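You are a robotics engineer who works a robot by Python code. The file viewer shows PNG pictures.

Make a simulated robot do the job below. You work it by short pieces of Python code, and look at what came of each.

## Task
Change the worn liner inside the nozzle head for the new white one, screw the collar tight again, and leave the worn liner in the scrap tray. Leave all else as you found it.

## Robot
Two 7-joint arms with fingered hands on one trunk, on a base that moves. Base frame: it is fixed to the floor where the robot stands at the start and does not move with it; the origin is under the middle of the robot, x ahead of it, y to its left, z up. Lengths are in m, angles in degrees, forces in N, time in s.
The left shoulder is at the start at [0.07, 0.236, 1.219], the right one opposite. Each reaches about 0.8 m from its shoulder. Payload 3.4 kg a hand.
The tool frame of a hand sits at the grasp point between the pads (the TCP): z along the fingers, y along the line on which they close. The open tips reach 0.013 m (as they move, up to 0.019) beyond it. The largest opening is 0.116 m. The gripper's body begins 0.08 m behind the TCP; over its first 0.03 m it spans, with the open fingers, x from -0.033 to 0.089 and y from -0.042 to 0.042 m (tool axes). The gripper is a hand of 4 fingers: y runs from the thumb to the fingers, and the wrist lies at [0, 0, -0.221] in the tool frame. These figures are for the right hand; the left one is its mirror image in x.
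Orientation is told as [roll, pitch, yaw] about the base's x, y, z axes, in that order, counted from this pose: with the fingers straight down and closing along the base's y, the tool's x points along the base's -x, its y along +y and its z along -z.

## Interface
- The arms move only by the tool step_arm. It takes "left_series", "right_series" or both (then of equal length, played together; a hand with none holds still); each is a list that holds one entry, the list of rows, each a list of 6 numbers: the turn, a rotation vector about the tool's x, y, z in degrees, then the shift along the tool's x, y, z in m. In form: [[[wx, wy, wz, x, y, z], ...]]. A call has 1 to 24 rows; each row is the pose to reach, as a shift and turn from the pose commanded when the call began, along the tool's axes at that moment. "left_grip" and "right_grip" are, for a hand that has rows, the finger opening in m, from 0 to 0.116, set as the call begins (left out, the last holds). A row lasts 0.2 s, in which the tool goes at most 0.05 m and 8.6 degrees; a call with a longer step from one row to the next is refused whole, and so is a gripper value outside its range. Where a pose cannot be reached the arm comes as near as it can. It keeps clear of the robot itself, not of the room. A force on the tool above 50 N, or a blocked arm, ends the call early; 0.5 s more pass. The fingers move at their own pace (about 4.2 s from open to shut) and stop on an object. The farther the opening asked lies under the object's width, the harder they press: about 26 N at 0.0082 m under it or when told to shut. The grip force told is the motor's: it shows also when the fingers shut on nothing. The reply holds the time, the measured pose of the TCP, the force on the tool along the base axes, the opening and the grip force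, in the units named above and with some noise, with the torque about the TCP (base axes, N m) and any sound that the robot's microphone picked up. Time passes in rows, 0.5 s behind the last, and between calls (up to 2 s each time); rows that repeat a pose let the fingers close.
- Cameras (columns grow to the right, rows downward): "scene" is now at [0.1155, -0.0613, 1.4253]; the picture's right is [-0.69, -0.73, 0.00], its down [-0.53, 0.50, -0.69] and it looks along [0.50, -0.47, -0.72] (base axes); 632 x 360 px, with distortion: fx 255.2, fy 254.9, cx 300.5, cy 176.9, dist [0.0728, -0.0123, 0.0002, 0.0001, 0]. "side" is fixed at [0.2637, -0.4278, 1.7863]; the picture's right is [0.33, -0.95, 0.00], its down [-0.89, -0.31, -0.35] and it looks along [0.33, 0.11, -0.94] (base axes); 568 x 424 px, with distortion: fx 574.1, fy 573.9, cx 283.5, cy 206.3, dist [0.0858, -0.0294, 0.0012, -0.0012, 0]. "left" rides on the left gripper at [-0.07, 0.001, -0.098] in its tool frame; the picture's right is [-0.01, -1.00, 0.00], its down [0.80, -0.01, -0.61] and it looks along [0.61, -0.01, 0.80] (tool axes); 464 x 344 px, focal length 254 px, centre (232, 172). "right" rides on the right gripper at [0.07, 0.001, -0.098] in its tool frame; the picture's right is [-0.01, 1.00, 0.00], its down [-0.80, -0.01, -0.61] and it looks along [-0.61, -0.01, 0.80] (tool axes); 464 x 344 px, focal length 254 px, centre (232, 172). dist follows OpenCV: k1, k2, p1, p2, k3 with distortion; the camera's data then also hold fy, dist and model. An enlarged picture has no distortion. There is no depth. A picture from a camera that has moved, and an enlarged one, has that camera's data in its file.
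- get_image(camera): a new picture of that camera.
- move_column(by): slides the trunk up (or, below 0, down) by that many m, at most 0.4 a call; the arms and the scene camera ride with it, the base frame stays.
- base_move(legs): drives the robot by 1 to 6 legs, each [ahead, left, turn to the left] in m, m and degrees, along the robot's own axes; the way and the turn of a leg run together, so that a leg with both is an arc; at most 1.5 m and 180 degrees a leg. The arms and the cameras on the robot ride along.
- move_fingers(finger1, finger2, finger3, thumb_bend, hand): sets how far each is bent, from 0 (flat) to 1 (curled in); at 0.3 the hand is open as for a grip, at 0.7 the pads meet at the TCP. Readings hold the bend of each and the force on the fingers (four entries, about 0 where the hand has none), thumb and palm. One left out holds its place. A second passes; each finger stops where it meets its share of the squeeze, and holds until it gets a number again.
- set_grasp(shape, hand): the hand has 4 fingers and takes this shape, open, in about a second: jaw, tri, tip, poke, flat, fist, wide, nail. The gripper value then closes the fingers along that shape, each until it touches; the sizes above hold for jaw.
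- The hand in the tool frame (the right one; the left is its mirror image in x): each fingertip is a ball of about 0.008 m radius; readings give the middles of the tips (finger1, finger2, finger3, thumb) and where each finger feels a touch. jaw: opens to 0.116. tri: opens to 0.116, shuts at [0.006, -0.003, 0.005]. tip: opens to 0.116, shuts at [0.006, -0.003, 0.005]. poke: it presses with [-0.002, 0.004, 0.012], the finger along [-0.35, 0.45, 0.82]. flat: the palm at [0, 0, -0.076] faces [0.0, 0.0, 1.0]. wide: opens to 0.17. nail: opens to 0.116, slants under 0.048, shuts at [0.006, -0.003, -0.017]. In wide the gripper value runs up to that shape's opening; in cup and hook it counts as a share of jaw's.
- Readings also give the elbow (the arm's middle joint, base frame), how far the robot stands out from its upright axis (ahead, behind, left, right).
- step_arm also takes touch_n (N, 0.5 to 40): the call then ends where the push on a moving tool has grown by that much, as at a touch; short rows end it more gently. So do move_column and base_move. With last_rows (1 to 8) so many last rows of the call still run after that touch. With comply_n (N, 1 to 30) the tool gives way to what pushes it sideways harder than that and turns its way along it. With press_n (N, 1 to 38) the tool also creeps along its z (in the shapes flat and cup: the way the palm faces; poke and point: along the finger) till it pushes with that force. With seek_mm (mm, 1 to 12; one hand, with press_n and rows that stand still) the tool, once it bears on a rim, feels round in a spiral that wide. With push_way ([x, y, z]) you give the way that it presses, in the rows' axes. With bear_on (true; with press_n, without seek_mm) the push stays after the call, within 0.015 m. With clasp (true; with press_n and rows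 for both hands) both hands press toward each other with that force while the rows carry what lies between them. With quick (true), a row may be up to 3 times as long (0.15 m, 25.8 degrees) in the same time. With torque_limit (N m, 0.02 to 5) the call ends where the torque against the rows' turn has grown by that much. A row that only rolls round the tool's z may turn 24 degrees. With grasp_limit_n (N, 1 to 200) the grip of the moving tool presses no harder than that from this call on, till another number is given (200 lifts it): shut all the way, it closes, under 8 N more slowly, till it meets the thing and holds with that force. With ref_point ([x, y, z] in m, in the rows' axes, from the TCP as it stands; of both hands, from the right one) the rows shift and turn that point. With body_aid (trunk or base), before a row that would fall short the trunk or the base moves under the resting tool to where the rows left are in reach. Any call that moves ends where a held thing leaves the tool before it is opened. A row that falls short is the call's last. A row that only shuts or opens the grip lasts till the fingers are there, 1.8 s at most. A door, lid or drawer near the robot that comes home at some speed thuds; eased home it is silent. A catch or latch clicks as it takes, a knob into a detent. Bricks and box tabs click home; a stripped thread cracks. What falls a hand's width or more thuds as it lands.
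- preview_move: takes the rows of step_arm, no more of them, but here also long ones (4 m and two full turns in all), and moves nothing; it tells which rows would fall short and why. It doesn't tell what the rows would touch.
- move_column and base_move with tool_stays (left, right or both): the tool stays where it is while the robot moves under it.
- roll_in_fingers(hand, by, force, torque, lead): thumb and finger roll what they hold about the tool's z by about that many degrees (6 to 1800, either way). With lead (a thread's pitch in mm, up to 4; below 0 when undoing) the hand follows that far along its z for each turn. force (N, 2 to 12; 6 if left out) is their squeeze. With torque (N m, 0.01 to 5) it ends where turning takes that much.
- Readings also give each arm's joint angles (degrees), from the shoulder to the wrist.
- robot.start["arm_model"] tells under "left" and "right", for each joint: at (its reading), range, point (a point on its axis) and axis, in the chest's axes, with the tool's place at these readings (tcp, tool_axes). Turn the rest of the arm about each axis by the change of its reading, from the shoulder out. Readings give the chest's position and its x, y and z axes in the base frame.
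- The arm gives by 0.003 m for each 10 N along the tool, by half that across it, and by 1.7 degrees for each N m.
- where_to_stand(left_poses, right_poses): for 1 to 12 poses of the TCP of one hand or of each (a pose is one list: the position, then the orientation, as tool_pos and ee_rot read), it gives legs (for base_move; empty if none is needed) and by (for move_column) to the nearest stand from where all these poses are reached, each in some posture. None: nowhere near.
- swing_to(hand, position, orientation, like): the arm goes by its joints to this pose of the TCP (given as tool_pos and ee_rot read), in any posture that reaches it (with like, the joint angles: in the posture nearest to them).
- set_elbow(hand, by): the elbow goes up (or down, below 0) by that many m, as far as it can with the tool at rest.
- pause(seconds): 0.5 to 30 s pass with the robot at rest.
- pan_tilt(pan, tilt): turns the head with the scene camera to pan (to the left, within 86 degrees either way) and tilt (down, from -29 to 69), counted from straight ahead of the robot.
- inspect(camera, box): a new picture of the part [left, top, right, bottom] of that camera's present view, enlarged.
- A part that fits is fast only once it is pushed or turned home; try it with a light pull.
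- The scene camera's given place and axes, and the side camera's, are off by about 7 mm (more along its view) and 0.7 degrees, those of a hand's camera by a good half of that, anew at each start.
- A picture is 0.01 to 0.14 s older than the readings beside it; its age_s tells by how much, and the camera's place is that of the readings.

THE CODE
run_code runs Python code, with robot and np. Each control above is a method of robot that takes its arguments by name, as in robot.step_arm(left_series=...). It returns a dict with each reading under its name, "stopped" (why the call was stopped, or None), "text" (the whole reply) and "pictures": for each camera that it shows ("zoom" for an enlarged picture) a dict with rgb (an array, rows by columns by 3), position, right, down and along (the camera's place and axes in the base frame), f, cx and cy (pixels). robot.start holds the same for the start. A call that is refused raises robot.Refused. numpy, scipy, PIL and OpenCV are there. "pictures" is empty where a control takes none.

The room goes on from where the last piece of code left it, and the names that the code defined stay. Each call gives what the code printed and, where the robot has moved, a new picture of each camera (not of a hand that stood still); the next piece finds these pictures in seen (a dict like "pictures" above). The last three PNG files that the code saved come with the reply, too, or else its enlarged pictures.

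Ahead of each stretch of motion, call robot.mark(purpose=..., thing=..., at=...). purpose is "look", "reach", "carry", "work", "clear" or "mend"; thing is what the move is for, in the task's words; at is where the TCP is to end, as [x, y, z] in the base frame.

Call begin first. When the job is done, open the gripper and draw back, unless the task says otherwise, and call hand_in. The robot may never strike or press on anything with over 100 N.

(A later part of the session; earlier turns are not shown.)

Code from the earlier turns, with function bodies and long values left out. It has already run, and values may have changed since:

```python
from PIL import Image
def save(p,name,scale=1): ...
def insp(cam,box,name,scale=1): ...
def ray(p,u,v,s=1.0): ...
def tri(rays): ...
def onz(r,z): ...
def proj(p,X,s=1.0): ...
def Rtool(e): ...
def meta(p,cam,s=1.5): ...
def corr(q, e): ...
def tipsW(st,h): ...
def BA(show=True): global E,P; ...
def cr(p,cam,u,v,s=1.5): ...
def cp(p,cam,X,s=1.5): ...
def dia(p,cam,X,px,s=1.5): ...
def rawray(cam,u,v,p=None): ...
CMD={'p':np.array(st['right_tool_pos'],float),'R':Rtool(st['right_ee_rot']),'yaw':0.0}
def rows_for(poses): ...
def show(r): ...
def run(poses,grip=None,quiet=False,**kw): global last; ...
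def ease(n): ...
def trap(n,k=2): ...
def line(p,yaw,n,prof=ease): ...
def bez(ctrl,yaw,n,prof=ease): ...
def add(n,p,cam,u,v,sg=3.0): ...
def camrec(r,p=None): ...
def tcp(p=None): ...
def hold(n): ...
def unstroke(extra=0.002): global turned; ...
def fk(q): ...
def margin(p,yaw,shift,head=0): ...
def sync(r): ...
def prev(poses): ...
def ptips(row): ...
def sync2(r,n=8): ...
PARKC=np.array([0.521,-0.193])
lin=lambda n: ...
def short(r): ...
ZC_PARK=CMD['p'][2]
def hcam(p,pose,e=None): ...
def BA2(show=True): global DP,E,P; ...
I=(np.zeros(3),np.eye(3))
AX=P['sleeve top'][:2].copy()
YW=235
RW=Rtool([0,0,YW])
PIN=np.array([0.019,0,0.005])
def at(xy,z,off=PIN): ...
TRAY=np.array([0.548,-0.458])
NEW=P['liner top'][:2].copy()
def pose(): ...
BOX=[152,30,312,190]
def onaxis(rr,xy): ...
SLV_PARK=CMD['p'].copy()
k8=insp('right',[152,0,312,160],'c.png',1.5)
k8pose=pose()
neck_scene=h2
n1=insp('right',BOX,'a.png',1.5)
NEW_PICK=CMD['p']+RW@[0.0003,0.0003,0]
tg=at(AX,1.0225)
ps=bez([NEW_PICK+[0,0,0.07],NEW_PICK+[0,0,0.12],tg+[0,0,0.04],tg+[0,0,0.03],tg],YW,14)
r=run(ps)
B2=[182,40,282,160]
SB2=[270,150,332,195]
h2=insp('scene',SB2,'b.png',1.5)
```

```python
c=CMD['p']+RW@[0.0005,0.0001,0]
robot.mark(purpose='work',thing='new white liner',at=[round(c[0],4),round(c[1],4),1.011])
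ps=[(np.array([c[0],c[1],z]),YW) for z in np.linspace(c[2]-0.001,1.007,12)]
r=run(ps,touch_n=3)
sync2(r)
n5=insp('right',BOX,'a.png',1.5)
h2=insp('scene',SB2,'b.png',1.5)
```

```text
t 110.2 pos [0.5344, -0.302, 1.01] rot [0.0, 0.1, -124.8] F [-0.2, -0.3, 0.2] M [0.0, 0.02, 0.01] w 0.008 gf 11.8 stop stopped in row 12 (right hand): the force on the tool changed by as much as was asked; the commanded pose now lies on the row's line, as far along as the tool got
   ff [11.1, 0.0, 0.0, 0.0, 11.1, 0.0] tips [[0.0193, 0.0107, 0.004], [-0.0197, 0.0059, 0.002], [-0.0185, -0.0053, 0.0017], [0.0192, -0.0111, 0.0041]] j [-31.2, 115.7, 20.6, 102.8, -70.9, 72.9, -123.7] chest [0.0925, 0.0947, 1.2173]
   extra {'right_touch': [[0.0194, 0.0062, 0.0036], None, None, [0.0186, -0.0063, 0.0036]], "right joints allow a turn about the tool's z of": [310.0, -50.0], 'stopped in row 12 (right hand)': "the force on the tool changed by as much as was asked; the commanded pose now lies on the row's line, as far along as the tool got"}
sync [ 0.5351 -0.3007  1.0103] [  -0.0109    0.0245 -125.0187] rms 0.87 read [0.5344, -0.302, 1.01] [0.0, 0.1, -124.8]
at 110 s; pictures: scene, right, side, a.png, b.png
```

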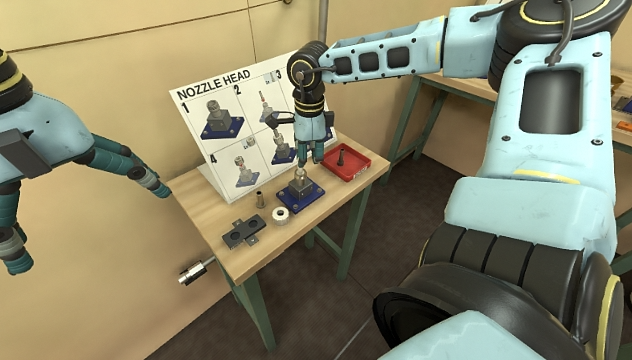

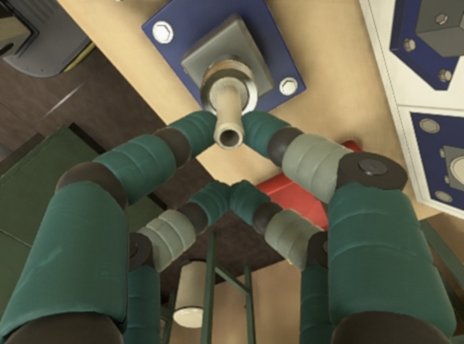

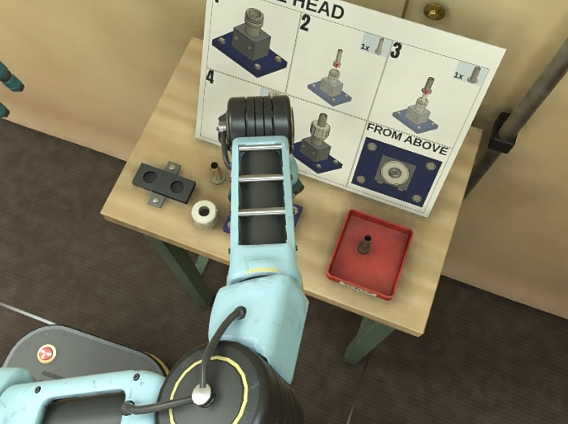

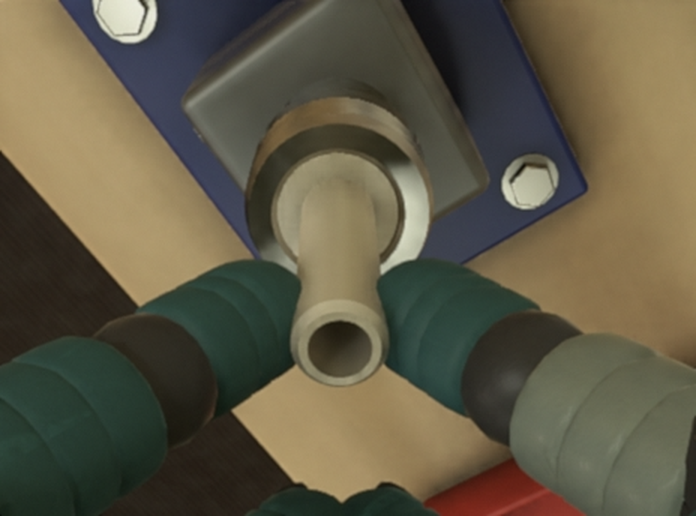

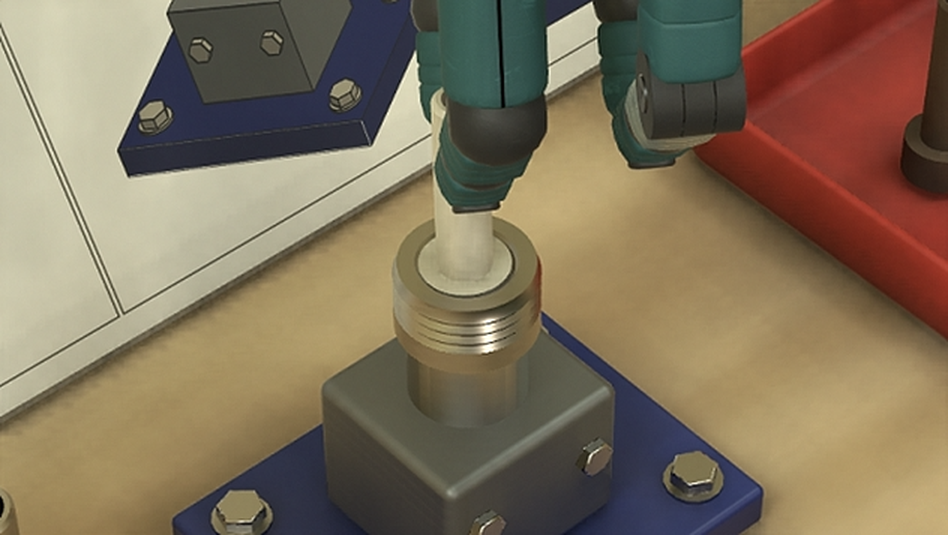

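```python
LIN_IN=CMD['p'].copy()
sv=onz(ray(hcam(k8,k8pose),346,317,1.5),0.9268);print(sv,onz(ray(hcam(k8,k8pose),344,238,1.5),0.8837),SLV_PARK+RW@PIN)
robot.mark(purpose='clear',thing='new white liner',at=(LIN_IN+[0,0,0.035]).round(4).tolist())
r=run(hold(2),grip=0.026,quiet=True);print(r['right_width'],r['right_finger forces'])
tg=SLV_PARK+RW@[-0.0004,0.0004,0]
robot.mark(purpose='reach',thing='nozzle sleeve',at=tg.round(4).tolist())
ps=bez([LIN_IN+[0,0,0.055],LIN_IN+[0,0,0.06],tg+[0,0,0.15],tg+[0,0,0.12],tg],YW,15)
print(np.array([p+RW@PIN for p,_ in ps]))
assert 'every row' in prev(ps)['text']
r=run(ps)
m1=insp('right',BOX,'a.png',1.5)
h2=insp('scene',[235,135,355,230],'b.png',1.5)
print('expect sleeve top at',proj(hcam(m1,I),[0.019,0,-0.005],1.5))
```

```text
[ 0.5957 -0.1864  0.9268] [ 0.5957 -0.1859  0.8837] [ 0.5952 -0.1851  0.9169]
0.0268 [0.0, 0.0, 0.1, 0.1, 0.1, 0.0]
[[ 0.546  -0.2852  1.0081]
 [ 0.546  -0.2851  1.0163]
 [ 0.5465 -0.2841  1.0295]
 [ 0.5496 -0.2778  1.0456]
 [ 0.558  -0.2609  1.0551]
 [ 0.5687 -0.2393  1.0549]
 [ 0.5795 -0.2175  1.0461]
 [ 0.588  -0.2004  1.028 ]
 [ 0.5926 -0.1911  1.0042]
 [ 0.5944 -0.1873  0.9804]
 [ 0.5951 -0.186   0.9589]
 [ 0.5953 -0.1857  0.9411]
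 [ 0.5953 -0.1856  0.9279]
 [ 0.5953 -0.1856  0.9196]
 [ 0.5953 -0.1856  0.9169]]
t 115.1 pos [0.5842, -0.2015, 0.9203] rot [0.0, 0.0, -124.8] F [0.0, 0.4, -0.5] M [0.03, -0.01, 0.03] w 0.0269 gf 0.0 stop None
   ff [0.0, 0.0, 0.0, 0.1, 0.1, 0.0] tips [[0.019, 0.0219, 0.0044], [-0.0188, 0.0211, 0.004], [-0.0192, -0.0211, 0.0044], [0.0187, -0.0219, 0.0039]] j [-57.1, 138.0, 29.5, 95.4, -64.5, 53.9, -113.2] chest [0.093, 0.0951, 1.2174]
   extra {"right joints allow a turn about the tool's z of": [290.0, -60.0]}
expect sleeve top at [337.5293 351.8379]
at 115 s; pictures: scene, right, side, a.png, b.png
```

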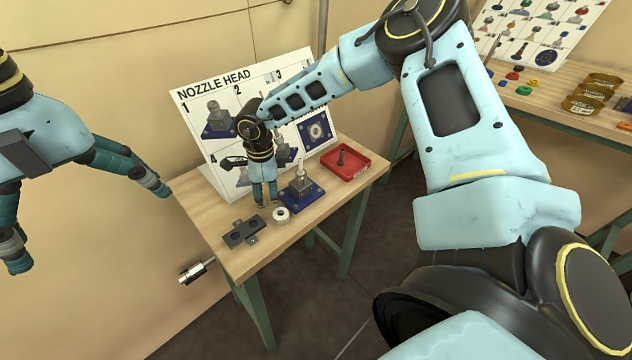

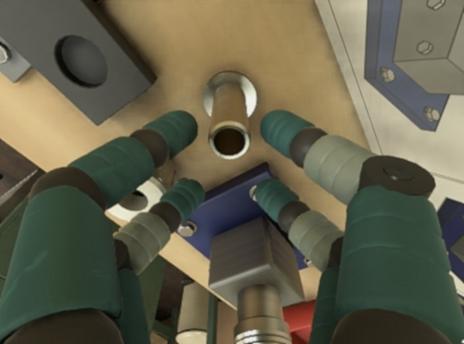

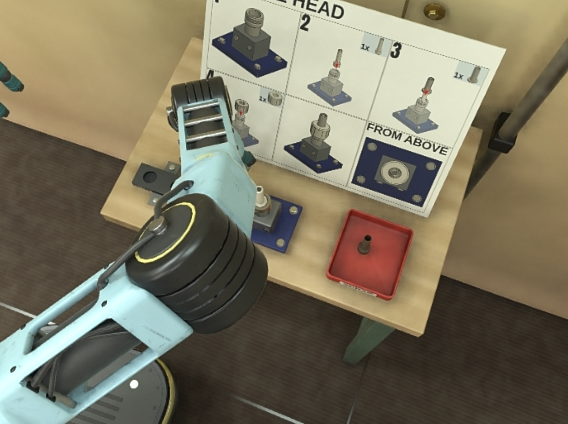

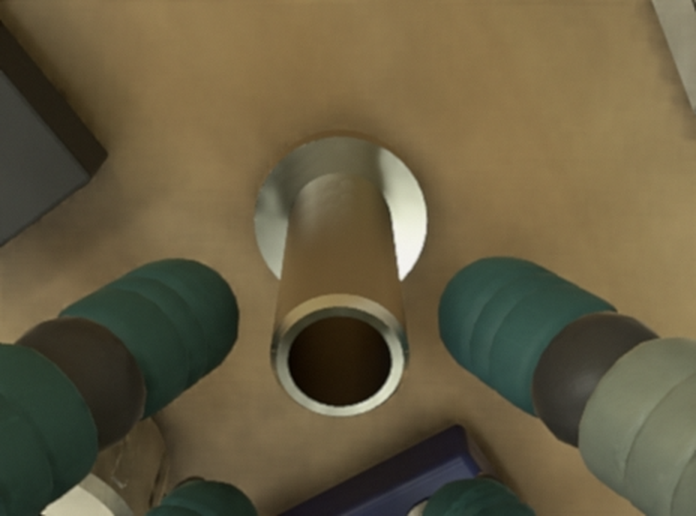

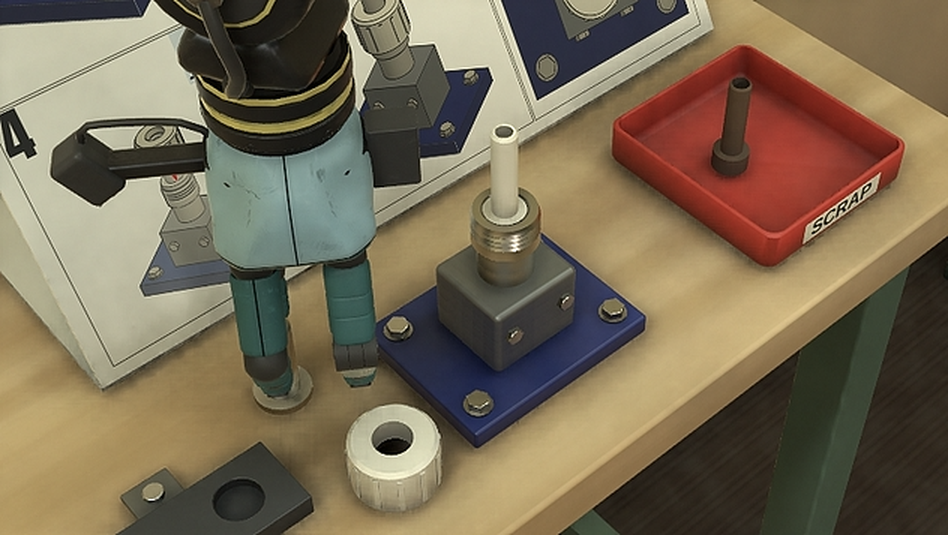

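```python
lin_scene=insp('scene',[270,140,332,185],'c.png',1.5)
r=run(hold(2),grip=0.013,grasp_limit_n=12,quiet=True);print(r['right_width'],r['right_finger forces'],r['right_fingertips'])
r=run(hold(1),grip=0.0)
ff=r['right_finger forces']
assert r['stopped'] is None and ff[0]>4 and ff[4]>4
m2=insp('right',BOX,'m2.png',1.5)
p0=CMD['p'].copy();tg=np.array([LIN_IN[0],LIN_IN[1],1.0625])+RW@[0,-0.0002,0]
robot.mark(purpose='carry',thing='nozzle sleeve',at=[round(tg[0],4),round(tg[1],4),1.012])
ps=bez([p0+[0,0,0.13],p0+[0,0,0.18],p0+[0,0,0.18],tg+[0,0,0.03],tg+[0,0,0.025],tg],YW,15)
print(np.array([p+RW@PIN for p,_ in ps]))
assert 'every row' in prev(ps)['text']
r=run(ps)
save(lin_scene,'c.png',1.5)
m3=insp('right',B2,'a.png',1.5)
h2=insp('scene',[270,140,332,185],'b.png',1.5)
```

```text
0.0129 [3.3, 0.0, 0.0, 0.1, 3.5, 0.0] [[0.0189, 0.0148, 0.0044], [-0.0191, 0.0085, 0.0024], [-0.0183, -0.0085, 0.0033], [0.0193, -0.0142, 0.0042]]
t 117.7 pos [0.5844, -0.2014, 0.92] rot [0.0, 0.0, -124.8] F [-1.0, 0.2, 0.4] M [-0.02, 0.04, 0.0] w 0.0131 gf 11.5 stop None
   ff [11.1, 0.0, 0.0, 0.0, 11.0, 0.1] tips [[0.0187, 0.0146, 0.0035], [-0.0189, 0.0056, 0.0013], [-0.0181, -0.0056, 0.0018], [0.0196, -0.0126, 0.0041]] j [-57.1, 138.0, 29.5, 95.4, -64.5, 53.8, -113.2] chest [0.0937, 0.0954, 1.2166]
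   extra {'left_mean force': [0.03, 0.07, 0.04], 'right_mean force': [0.29, 0.24, 0.27], 'right_touch': [[0.0187, 0.0087, 0.0038], None, None, [0.018, -0.0074, 0.0047]], "right joints allow a turn about the tool's z of": [290.0, -60.0]}
[[ 0.5953 -0.1856  0.9199]
 [ 0.5953 -0.1856  0.9287]
 [ 0.5953 -0.1856  0.943 ]
 [ 0.5953 -0.1856  0.9622]
 [ 0.5952 -0.1858  0.9853]
 [ 0.595  -0.1863  1.0115]
 [ 0.594  -0.1883  1.0394]
 [ 0.5904 -0.1955  1.0667]
 [ 0.5809 -0.2146  1.0837]
 [ 0.5694 -0.2378  1.0869]
 [ 0.5591 -0.2584  1.0845]
 [ 0.551  -0.2747  1.0788]
 [ 0.5465 -0.2838  1.0692]
 [ 0.5458 -0.285   1.0605]
 [ 0.5458 -0.285   1.0575]]
t 121.3 pos [0.5339, -0.2998, 1.0626] rot [0.0, 0.0, -124.8] F [0.7, -0.3, -0.9] M [-0.01, 0.04, 0.02] w 0.013 gf 12.0 stop None
   ff [11.1, 0.0, 0.1, 0.0, 11.1, 0.1] tips [[0.0187, 0.0146, 0.0035], [-0.0189, 0.0056, 0.0013], [-0.0181, -0.0056, 0.0018], [0.0196, -0.0126, 0.0041]] j [-25.4, 115.9, 22.7, 101.7, -68.0, 80.6, -124.4] chest [0.093, 0.0951, 1.218]
   extra {'right_touch': [[0.0191, 0.009, 0.0034], None, None, [0.018, -0.0066, 0.0043]], "right joints allow a turn about the tool's z of": [310.0, -50.0]}
at 121 s; pictures: scene, right, side, c.png, a.png, b.png
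```

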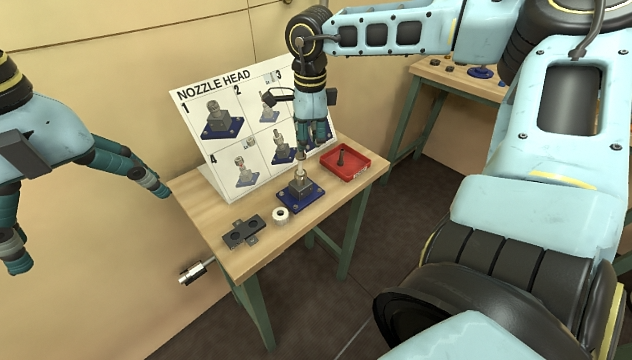

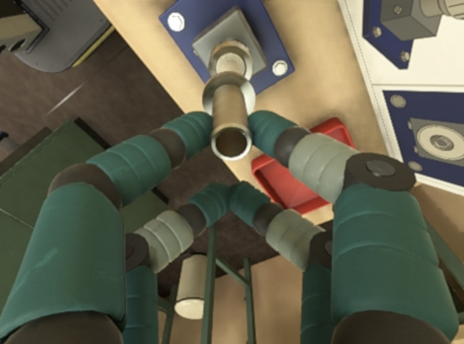

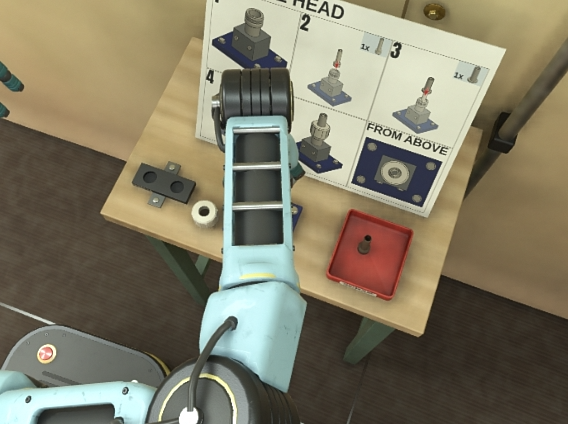

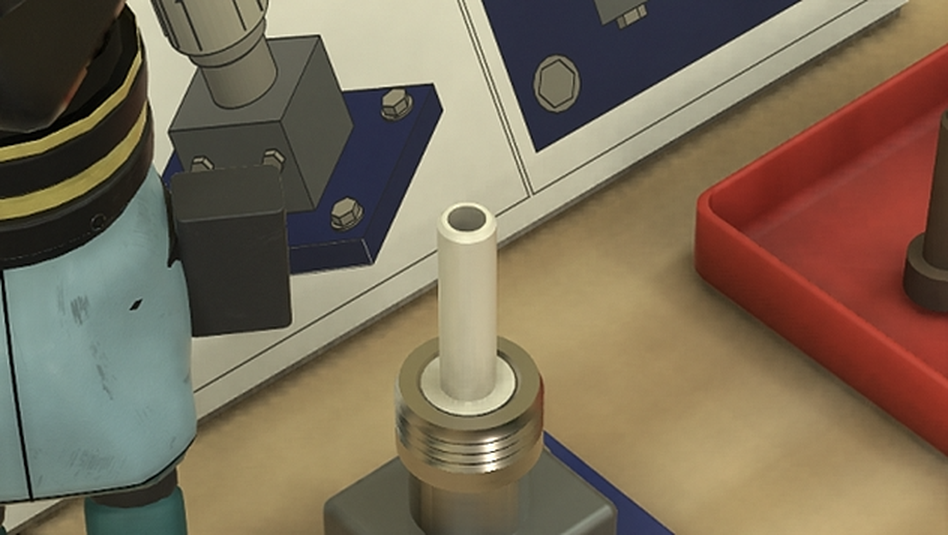

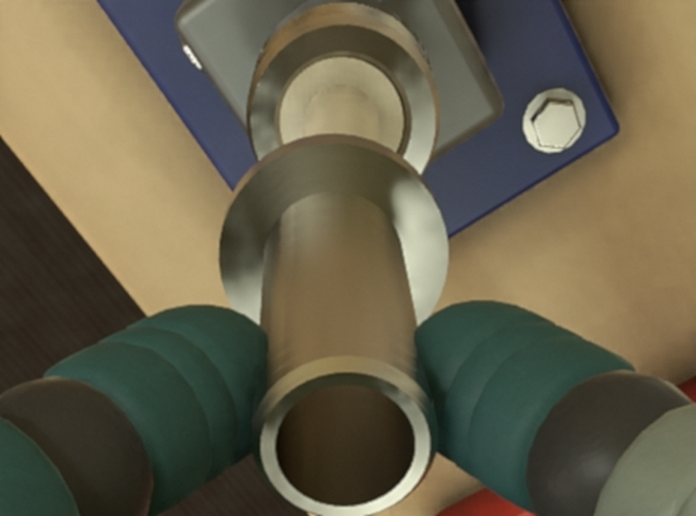

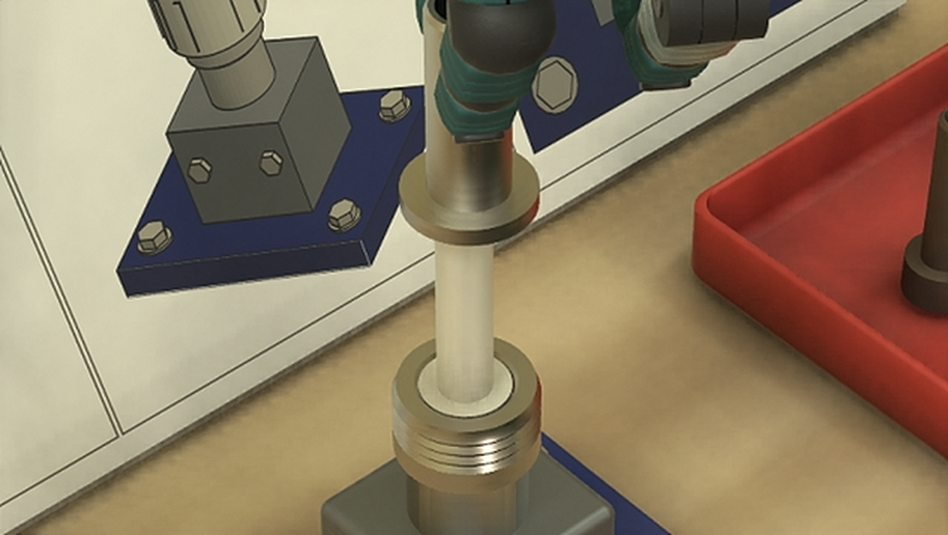

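```python
q=hcam(m3,I)
a=onz(ray(q,341.5,122,1.5),1.0625-0.970);b=onz(ray(q,334,258,1.5),0.037);t=onz(ray(q,346,446,1.5),-0.0065)
print(a,b,t)
c0=CMD['p'].copy();c=c0+RW@[0.0010,a[1]-b[1],0];ce=c0+RW@[0.0008,a[1]-0.0007,0]
robot.mark(purpose='work',thing='nozzle sleeve',at=[round(ce[0],4),round(ce[1],4),1.011])
zs=[1.062,1.061,1.0595,1.058,1.0565,1.055,1.053,1.050,1.046,1.041,1.036,1.031,1.026,1.021,1.017,1.0145,1.0125,1.011,1.0095,1.008,1.0065]
ps=[]
for z in zs:
    s=np.clip((1.052-z)/0.03,0,1);p=c+(ce-c)*s;p[2]=z;ps.append((p,YW))
r=run(ps,touch_n=3)
sync2(r)
m4=insp('right',BOX,'a.png',1.5)
h2=insp('scene',SB2,'b.png',1.5)
```

```text
[0.0196 0.0007 0.0925] [ 0.0185 -0.0002  0.037 ] [ 0.0178  0.0011 -0.0065]
t 126.3 pos [0.5353, -0.3006, 1.0117] rot [0.0, 0.0, -124.8] F [-0.2, 0.1, 1.9] M [0.01, 0.0, -0.03] w 0.013 gf 12.0 stop stopped in row 21 (right hand): the force on the tool changed by as much as was asked; the commanded pose now lies on the row's line, as far along as the tool got
   ff [11.9, 0.0, 0.0, 0.0, 11.3, 0.1] tips [[0.0189, 0.0128, 0.0047], [-0.0189, 0.0056, 0.0013], [-0.0181, -0.0056, 0.0018], [0.0196, -0.0126, 0.0041]] j [-31.6, 115.8, 20.9, 102.9, -70.9, 72.8, -123.5] chest [0.093, 0.0952, 1.218]
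   extra {'right_touch': [[0.0186, 0.0079, 0.0037], None, None, [0.0177, -0.0082, 0.0041]], "right joints allow a turn about the tool's z of": [310.0, -50.0], 'stopped in row 21 (right hand)': "the force on the tool changed by as much as was asked; the commanded pose now lies on the row's line, as far along as the tool got"}
sync [ 0.5354 -0.3001  1.0095] [  -0.0689    0.0198 -124.9933] rms 0.79 read [0.5353, -0.3006, 1.0117] [0.0, 0.0, -124.8]
at 126 s; pictures: scene, right, side, a.png, b.png
```

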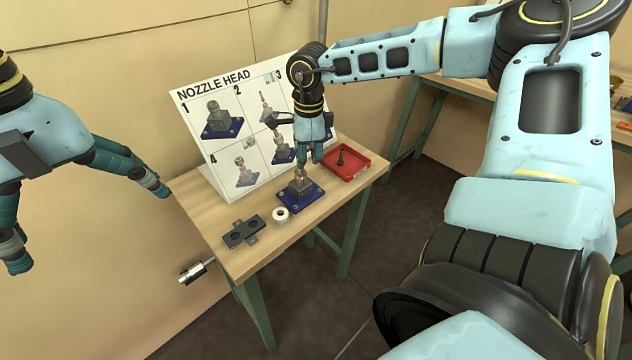

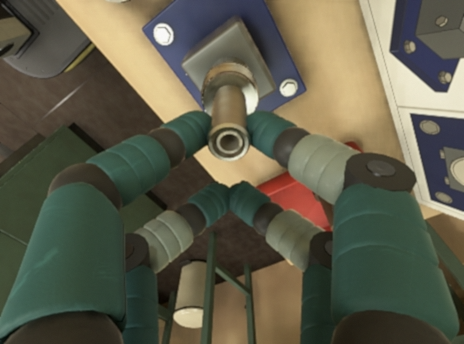

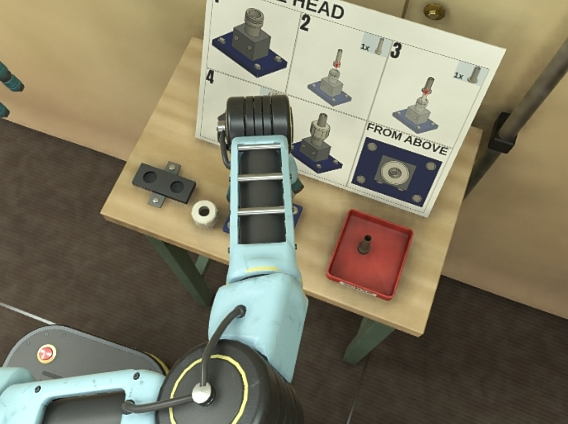

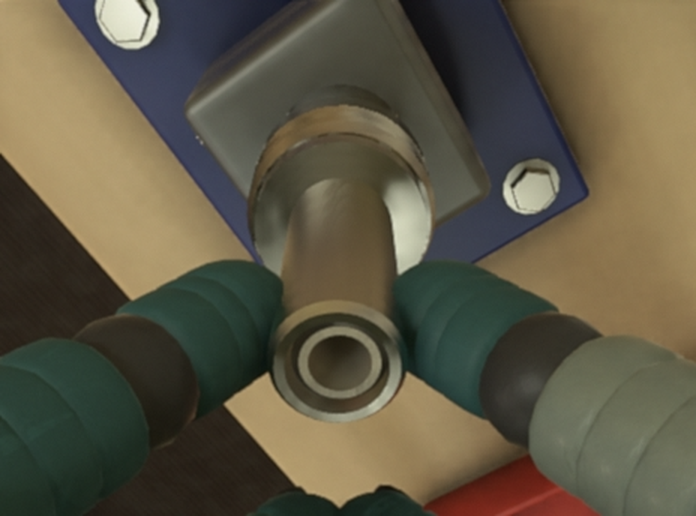

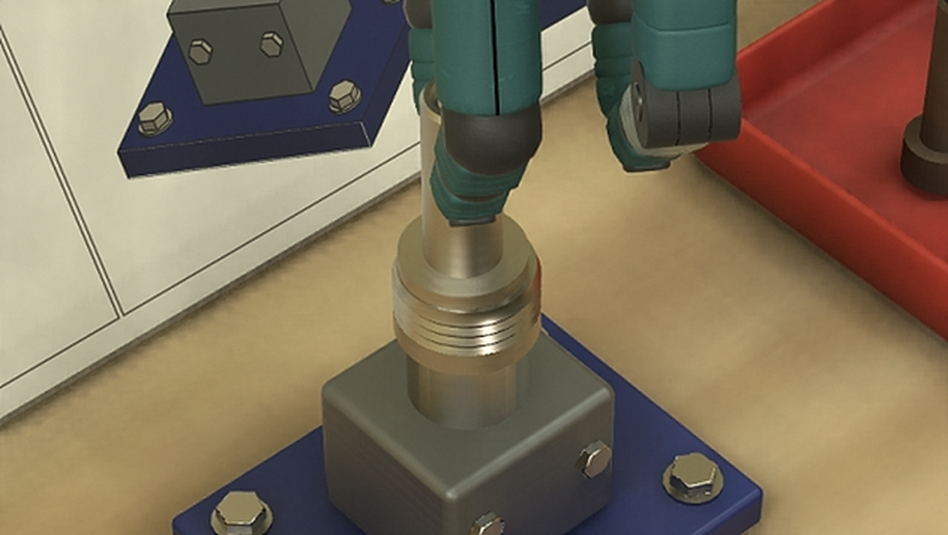

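```python
p0=CMD['p'].copy()
robot.mark(purpose='clear',thing='nozzle sleeve',at=(p0+[0,0,0.04]).round(4).tolist())
r=run(hold(2),grip=0.042,quiet=True);print(r['right_width'],r['right_finger forces'])
assert max(r['right_finger forces'])<1
tg=np.array([*PARKC,ZC_PARK+0.0012])
robot.mark(purpose='reach',thing='collar',at=tg.round(4).tolist())
ps=bez([p0+[0,0,0.06],p0+[0,0,0.06],tg+[0,0,0.18],tg+[0,0,0.16],tg+[0,0,0.12],tg],270,15)
ps=[(p,235+35*s) for (p,_),s in zip(ps,[0,0,0.03,0.17,0.38,0.6,0.8,0.94,1,1,1,1,1,1,1])]
print(np.array([p for p,_ in ps]))
assert 'every row' in prev(ps)['text']
r=run(ps)
c1=insp('right',[132,40,332,260],'a.png',1.5)
h2=insp('scene',[225,150,345,245],'b.png',1.5)
```

```text
0.0423 [0.0, 0.0, 0.0, 0.1, 0.1, 0.1]
[[ 0.5354 -0.3001  1.0127]
 [ 0.5354 -0.3     1.022 ]
 [ 0.5352 -0.2986  1.0369]
 [ 0.534  -0.2894  1.0544]
 [ 0.5311 -0.2675  1.064 ]
 [ 0.5274 -0.2404  1.0641]
 [ 0.5238 -0.214   1.0526]
 [ 0.5218 -0.1989  1.0271]
 [ 0.5212 -0.1944  0.9981]
 [ 0.521  -0.1933  0.9707]
 [ 0.521  -0.193   0.9463]
 [ 0.521  -0.193   0.9262]
 [ 0.521  -0.193   0.9111]
 [ 0.521  -0.193   0.9018]
 [ 0.521  -0.193   0.8987]]
t 131.3 pos [0.5226, -0.1943, 0.8991] rot [0.0, 0.0, -89.9] F [-0.5, -0.3, 0.7] M [0.01, -0.01, 0.0] w 0.0426 gf 0.0 stop None
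   ff [0.0, 0.0, 0.1, 0.0, 0.0, 0.1] tips [[0.0188, 0.0294, 0.0042], [-0.0191, 0.0288, 0.0048], [-0.0186, -0.0288, 0.0041], [0.0188, -0.0284, 0.0039]] j [-53.9, 130.5, 26.3, 111.0, -77.7, 51.2, -135.8] chest [0.0932, 0.0956, 1.218]
   extra {"right joints allow a turn about the tool's z of": [310.0, -30.0]}
at 131 s; pictures: scene, right, side, a.png, b.png
```

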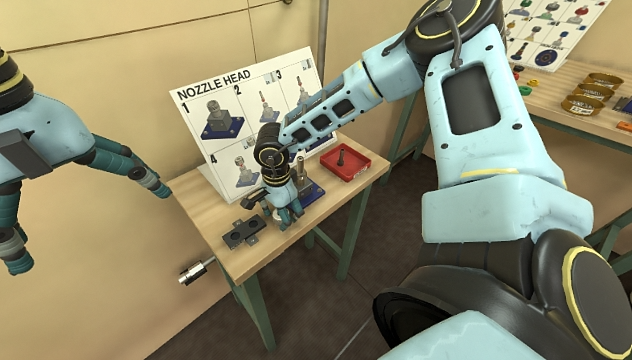

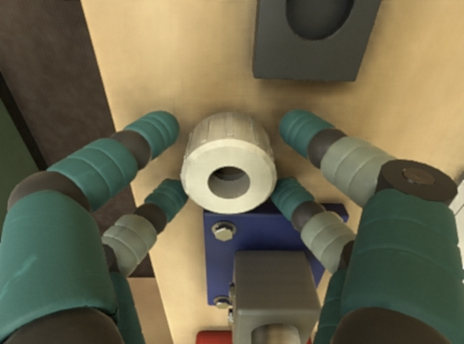

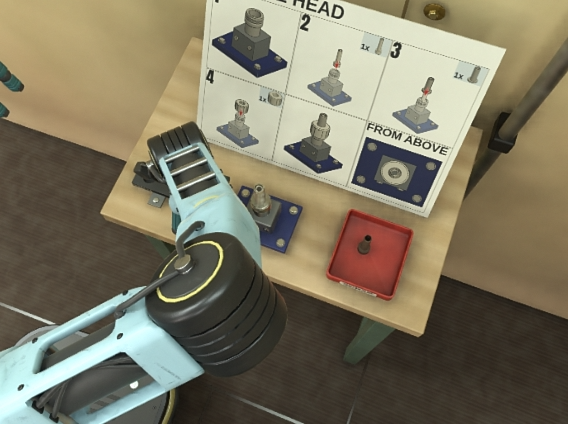

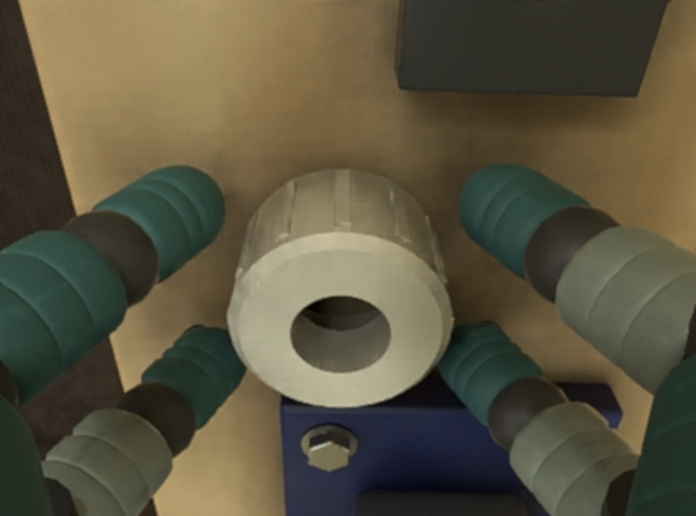

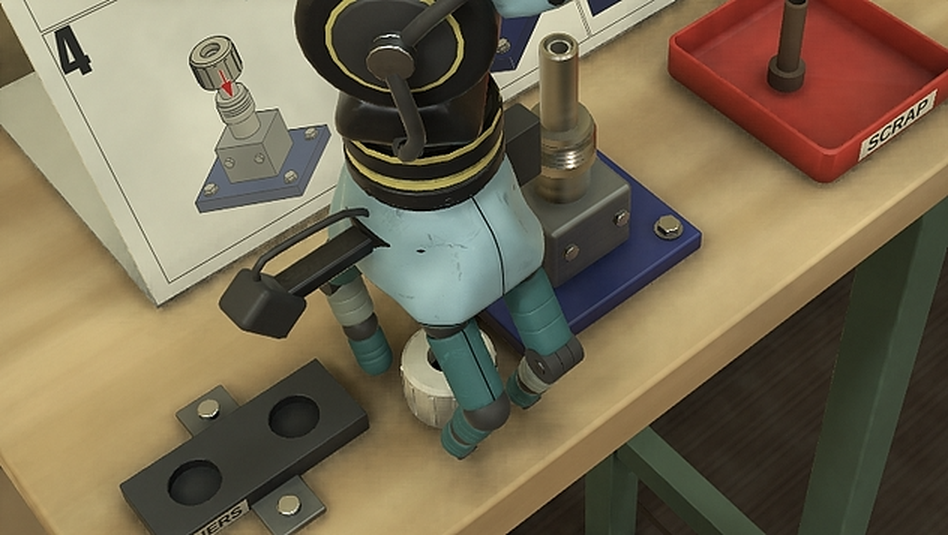

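```python
p0=CMD['p']-[0,0,0.0005]
r=run([(p0,270)]*2,grip=0.024,grasp_limit_n=200,quiet=True);print(r['right_width'],r['right_finger forces'],r['right_fingertips'])
r=run(hold(1),grip=0.0)
assert r['stopped'] is None and r['right_width']>0.015
tg=np.array([0.5456,-0.2852,1.040])
robot.mark(purpose='carry',thing='collar',at=[0.5456,-0.2852,0.986])
ps=bez([p0+[0,0,0.13],p0+[0,0,0.18],p0+[0,0,0.18],tg+[0,0,0.03],tg+[0,0,0.025],tg],273,15)
print(np.array([p for p,_ in ps]))
assert 'every row' in prev(ps)['text']
r=run(ps)
c2=insp('right',[152,40,312,225],'a.png',1.5)
h2=insp('scene',[270,140,332,185],'b.png',1.5)
```

```text
0.0252 [2.4, 3.3, 3.0, 0.1, 2.8, 0.1] [[0.0185, 0.0187, 0.0038], [-0.0191, 0.0185, 0.0039], [-0.0192, -0.0187, 0.0041], [0.0191, -0.0203, 0.0037]]
t 134.0 pos [0.5215, -0.1914, 0.897] rot [0.0, 0.1, -89.9] F [-0.1, 0.3, -0.5] M [-0.02, -0.03, -0.02] w 0.0239 gf 21.3 stop None
   ff [21.5, 19.9, 19.4, 0.0, 18.0, 0.1] tips [[0.0187, 0.0162, 0.0033], [-0.0187, 0.0164, 0.004], [-0.0189, -0.0175, 0.0046], [0.0202, -0.0174, 0.0033]] j [-54.0, 130.6, 26.3, 111.1, -77.8, 51.0, -135.7] chest [0.0933, 0.0956, 1.218]
   extra {'left_mean force': [-0.07, 0.0, -0.02], 'right_mean force': [-0.08, 0.08, -0.18], 'right_touch': [[0.0148, 0.0139, 0.0029], [-0.015, 0.0126, 0.0033], [-0.0146, -0.0134, 0.0035], [0.0157, -0.014, 0.003]], "right joints allow a turn about the tool's z of": [310.0, -30.0]}
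[[ 0.521  -0.193   0.901 ]
 [ 0.521  -0.193   0.9095]
 [ 0.521  -0.193   0.9231]
 [ 0.521  -0.193   0.9414]
 [ 0.521  -0.1931  0.9634]
 [ 0.5211 -0.1935  0.9884]
 [ 0.5215 -0.1949  1.015 ]
 [ 0.5228 -0.1997  1.0418]
 [ 0.5268 -0.2147  1.0627]
 [ 0.533  -0.2378  1.0688]
 [ 0.5386 -0.259   1.067 ]
 [ 0.5431 -0.2757  1.0611]
 [ 0.5453 -0.2842  1.0512]
 [ 0.5456 -0.2852  1.0429]
 [ 0.5456 -0.2852  1.04  ]]
t 137.6 pos [0.5455, -0.2845, 1.0398] rot [0.0, 0.2, -87.2] F [1.0, 0.0, -0.5] M [0.02, 0.0, 0.0] w 0.0238 gf 26.4 stop None
   ff [25.5, 26.5, 25.3, 0.0, 25.5, 0.1] tips [[0.0187, 0.0162, 0.0033], [-0.0186, 0.0156, 0.0023], [-0.0199, -0.0172, 0.003], [0.019, -0.0175, 0.003]] j [-33.1, 117.7, 27.1, 101.4, -68.9, 77.0, -159.7] chest [0.0929, 0.0941, 1.2185]
   extra {'right_touch': [[0.015, 0.0136, 0.0024], [-0.0158, 0.0131, 0.0032], [-0.0151, -0.0137, 0.004], [0.0154, -0.0138, 0.0031]], "right joints allow a turn about the tool's z of": [350.0, -10.0]}
at 138 s; pictures: scene, right, side, a.png, b.png
```

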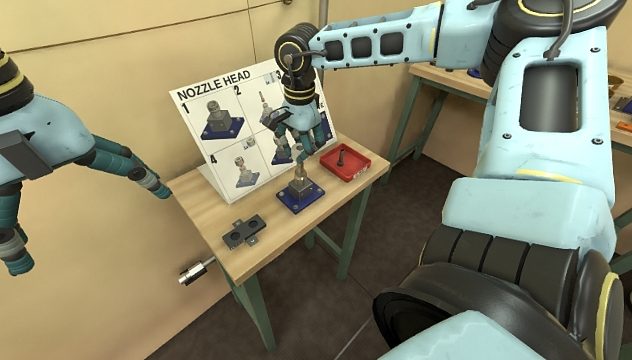

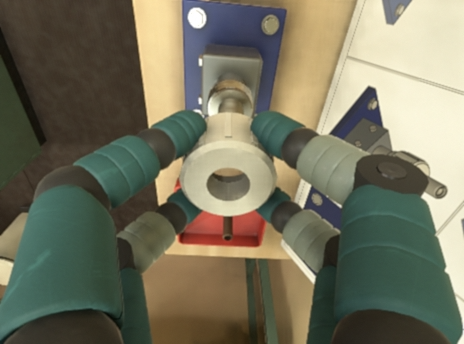

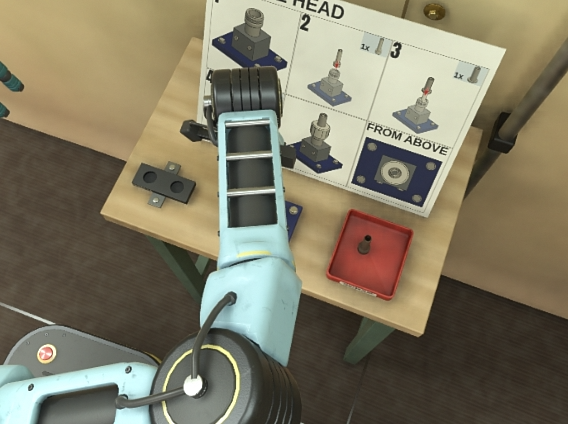

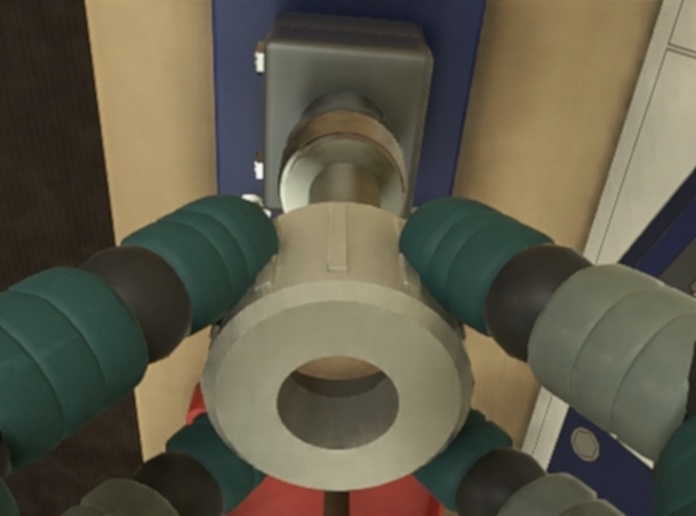

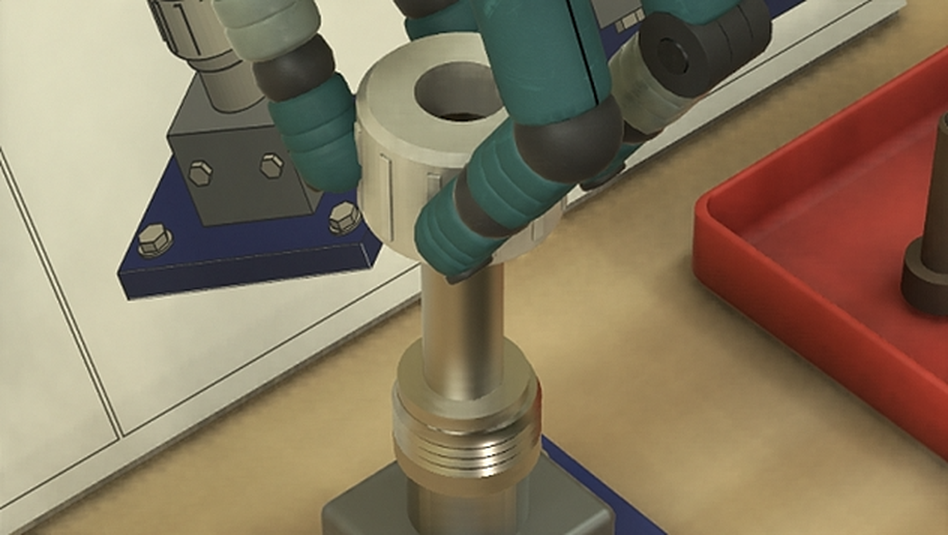

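```python
c3=insp('right',[172,0,296,120],'a.png',1.5)
for n in ['bolt near-left(+y)','bolt far-left','side bolt L','side bolt R']: print(n,proj(hcam(c3,pose()),P[n],1.5))
def circ(q,C,rad,R=np.eye(3)): return np.array([proj(q,np.array(C)+R@[rad*np.cos(t),rad*np.sin(t),0],1.5) for t in np.linspace(0,2*np.pi,60)])
from PIL import ImageDraw
def overlay(p,curves,name):
    save(p,name,1.5);im=Image.open(name);d=ImageDraw.Draw(im)
    for c in curves:
        for u,v in c: d.ellipse([u-0.7,v-0.7,u+0.7,v+0.7],fill=(255,0,255))
    im.save(name)
q=hcam(c3,pose())
overlay(c3,[circ(q,[*AX,0.9738],0.0143),circ(q,P['bolt far-left'],0.0045),circ(q,P['bolt near-left(+y)'],0.0045)],'a.png')
q=hcam(c2,I)
overlay(c2,[circ(q,[0,0,-0.0073],0.0093),circ(q,[0,0,-0.0073],0.019),circ(q,[0,0,0.0175],0.0207)],'b.png')
```

```text
bolt near-left(+y) [187.8949  74.6255]
bolt far-left [506.8577 105.7124]
side bolt L [203.2712 256.8702]
side bolt R [202.0051 424.9972]
at 138 s; pictures: a.png, b.png
```

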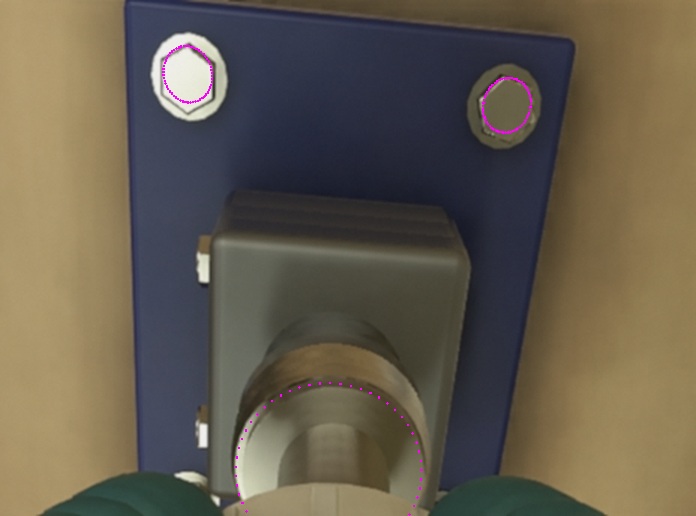

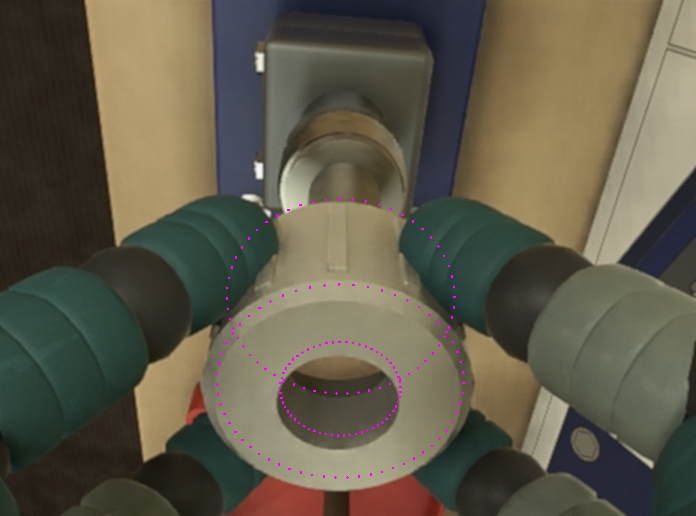

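```python
CX=CMD['p'][:2]+[0.0009,-0.0011]
robot.mark(purpose='work',thing='collar',at=[round(CX[0],4),round(CX[1],4),0.978])
zs=[1.038,1.034,1.029,1.025,1.022,1.020,1.018,1.016,1.0135,1.010,1.005,1.000,0.996,0.9935,0.9915,0.9895,0.988,0.9865,0.985,0.9835,0.982]
r=run([(np.array([*CX,z]),273) for z in zs],touch_n=3)
sync2(r)
c4=insp('right',[132,80,332,260],'a.png',1.5)
h2=insp('scene',SB2,'b.png',1.5)
```

```text
t 142.2 pos [0.5459, -0.2859, 0.9859] rot [-0.1, 0.1, -87.2] F [-1.9, 1.0, -0.1] M [0.0, 0.01, 0.02] w 0.0236 gf 26.2 stop stopped in row 21 (right hand): the force on the tool changed by as much as was asked; the commanded pose now lies on the row's line, as far along as the tool got
   ff [26.4, 26.1, 27.0, 0.0, 24.6, 0.1] tips [[0.0187, 0.0162, 0.0033], [-0.0186, 0.0156, 0.0023], [-0.0199, -0.0172, 0.003], [0.019, -0.0175, 0.003]] j [-40.0, 118.3, 25.3, 101.5, -71.5, 68.8, -159.2] chest [0.0927, 0.0944, 1.2184]
   extra {'right_touch': [[0.0159, 0.0135, 0.003], [-0.0157, 0.0131, 0.0028], [-0.0151, -0.0139, 0.0029], [0.0173, -0.0143, 0.0033]], "right joints allow a turn about the tool's z of": [350.0, -10.0], 'stopped in row 21 (right hand)': "the force on the tool changed by as much as was asked; the commanded pose now lies on the row's line, as far along as the tool got"}
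sync [ 0.5465 -0.2862  0.9865] [ -0.0976  -0.0405 -87.0292] rms 0.87 read [0.5459, -0.2859, 0.9859] [-0.1, 0.1, -87.2]
at 142 s; pictures: scene, right, side, a.png, b.png
```

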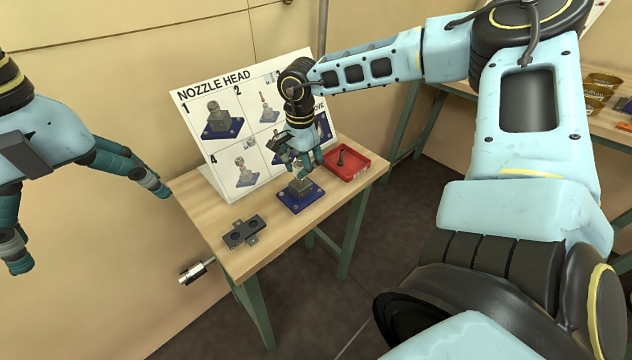

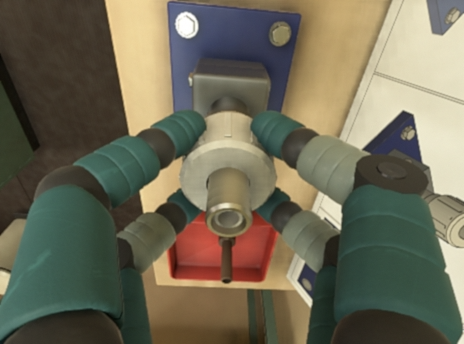

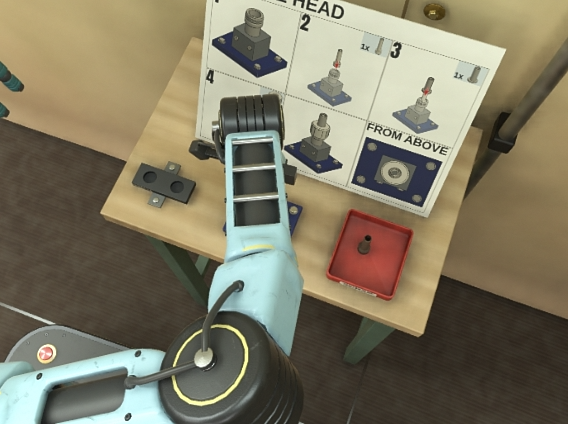

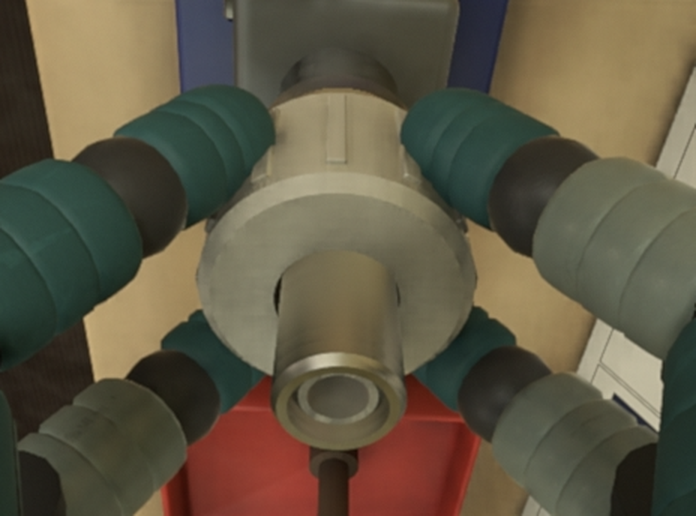

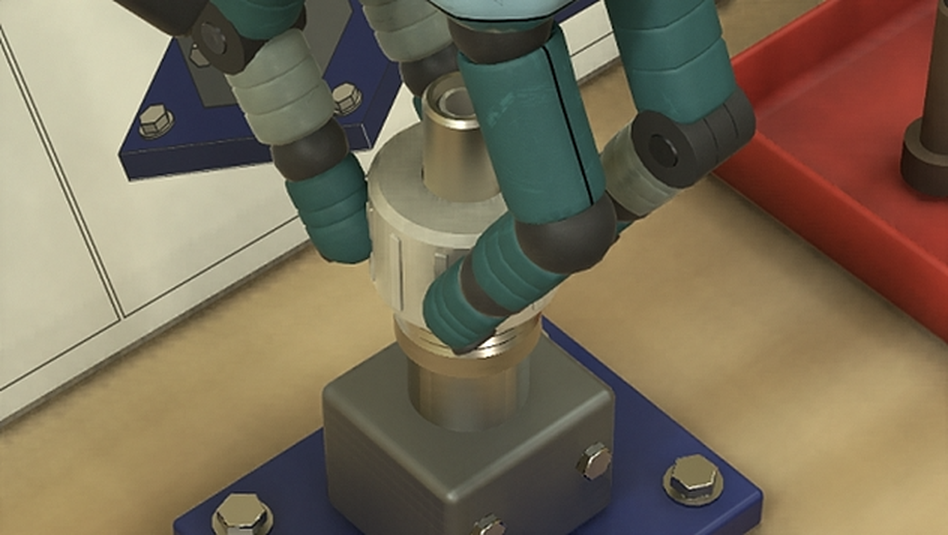

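```python
PITCH=0.0025
CX=CMD['p'][:2]+[-0.0003,0.0002]
z0=CMD['p'][2];y0=CMD['yaw']
# the collar sits 0.5 mm off the tool axis, so the TCP circles the neck's axis by that much
def screw(z0,y0,y1,n,push,ecc=0.0,**kw):
    ps=[]
    for i,s in enumerate(trap(n,1)):
        y=y0+(y1-y0)*s
        d=(Rtool([0,0,y0])-Rtool([0,0,y]))@[0,ecc,0]
        ps.append((np.array([CX[0]+d[0],CX[1]+d[1],z0-push+PITCH*(y-y0)/360]),y))
    return run(ps,**kw)
r=screw(z0,y0,-27,15,0.0008,ecc=-0.0004,torque_limit=0.5)
if r['stopped']: sync2(r)
c4=insp('right',[132,80,332,260],'a.png',1.5)
h2=insp('scene',SB2,'b.png',1.5)
```

```text
t 145.9 pos [0.5468, -0.2854, 0.983] rot [-0.2, -0.2, -27.2] F [0.6, 3.6, -3.0] M [0.03, 0.03, 0.07] w 0.024 gf 26.0 stop None
   ff [28.8, 27.7, 27.7, 0.0, 25.6, 0.0] tips [[0.0187, 0.0162, 0.0033], [-0.0186, 0.0156, 0.0023], [-0.0199, -0.0172, 0.003], [0.019, -0.0175, 0.003]] j [-32.4, 134.4, 6.6, 101.8, -54.2, 54.8, 133.3] chest [0.0936, 0.0946, 1.2189]
   extra {'right_touch': [[0.0147, 0.0131, 0.0028], [-0.0142, 0.0135, 0.0034], [-0.0153, -0.0142, 0.0032], [0.0163, -0.0139, 0.0029]], "right joints allow a turn about the tool's z of": [50.0, -310.0]}
at 146 s; pictures: scene, right, side, a.png, b.png
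```

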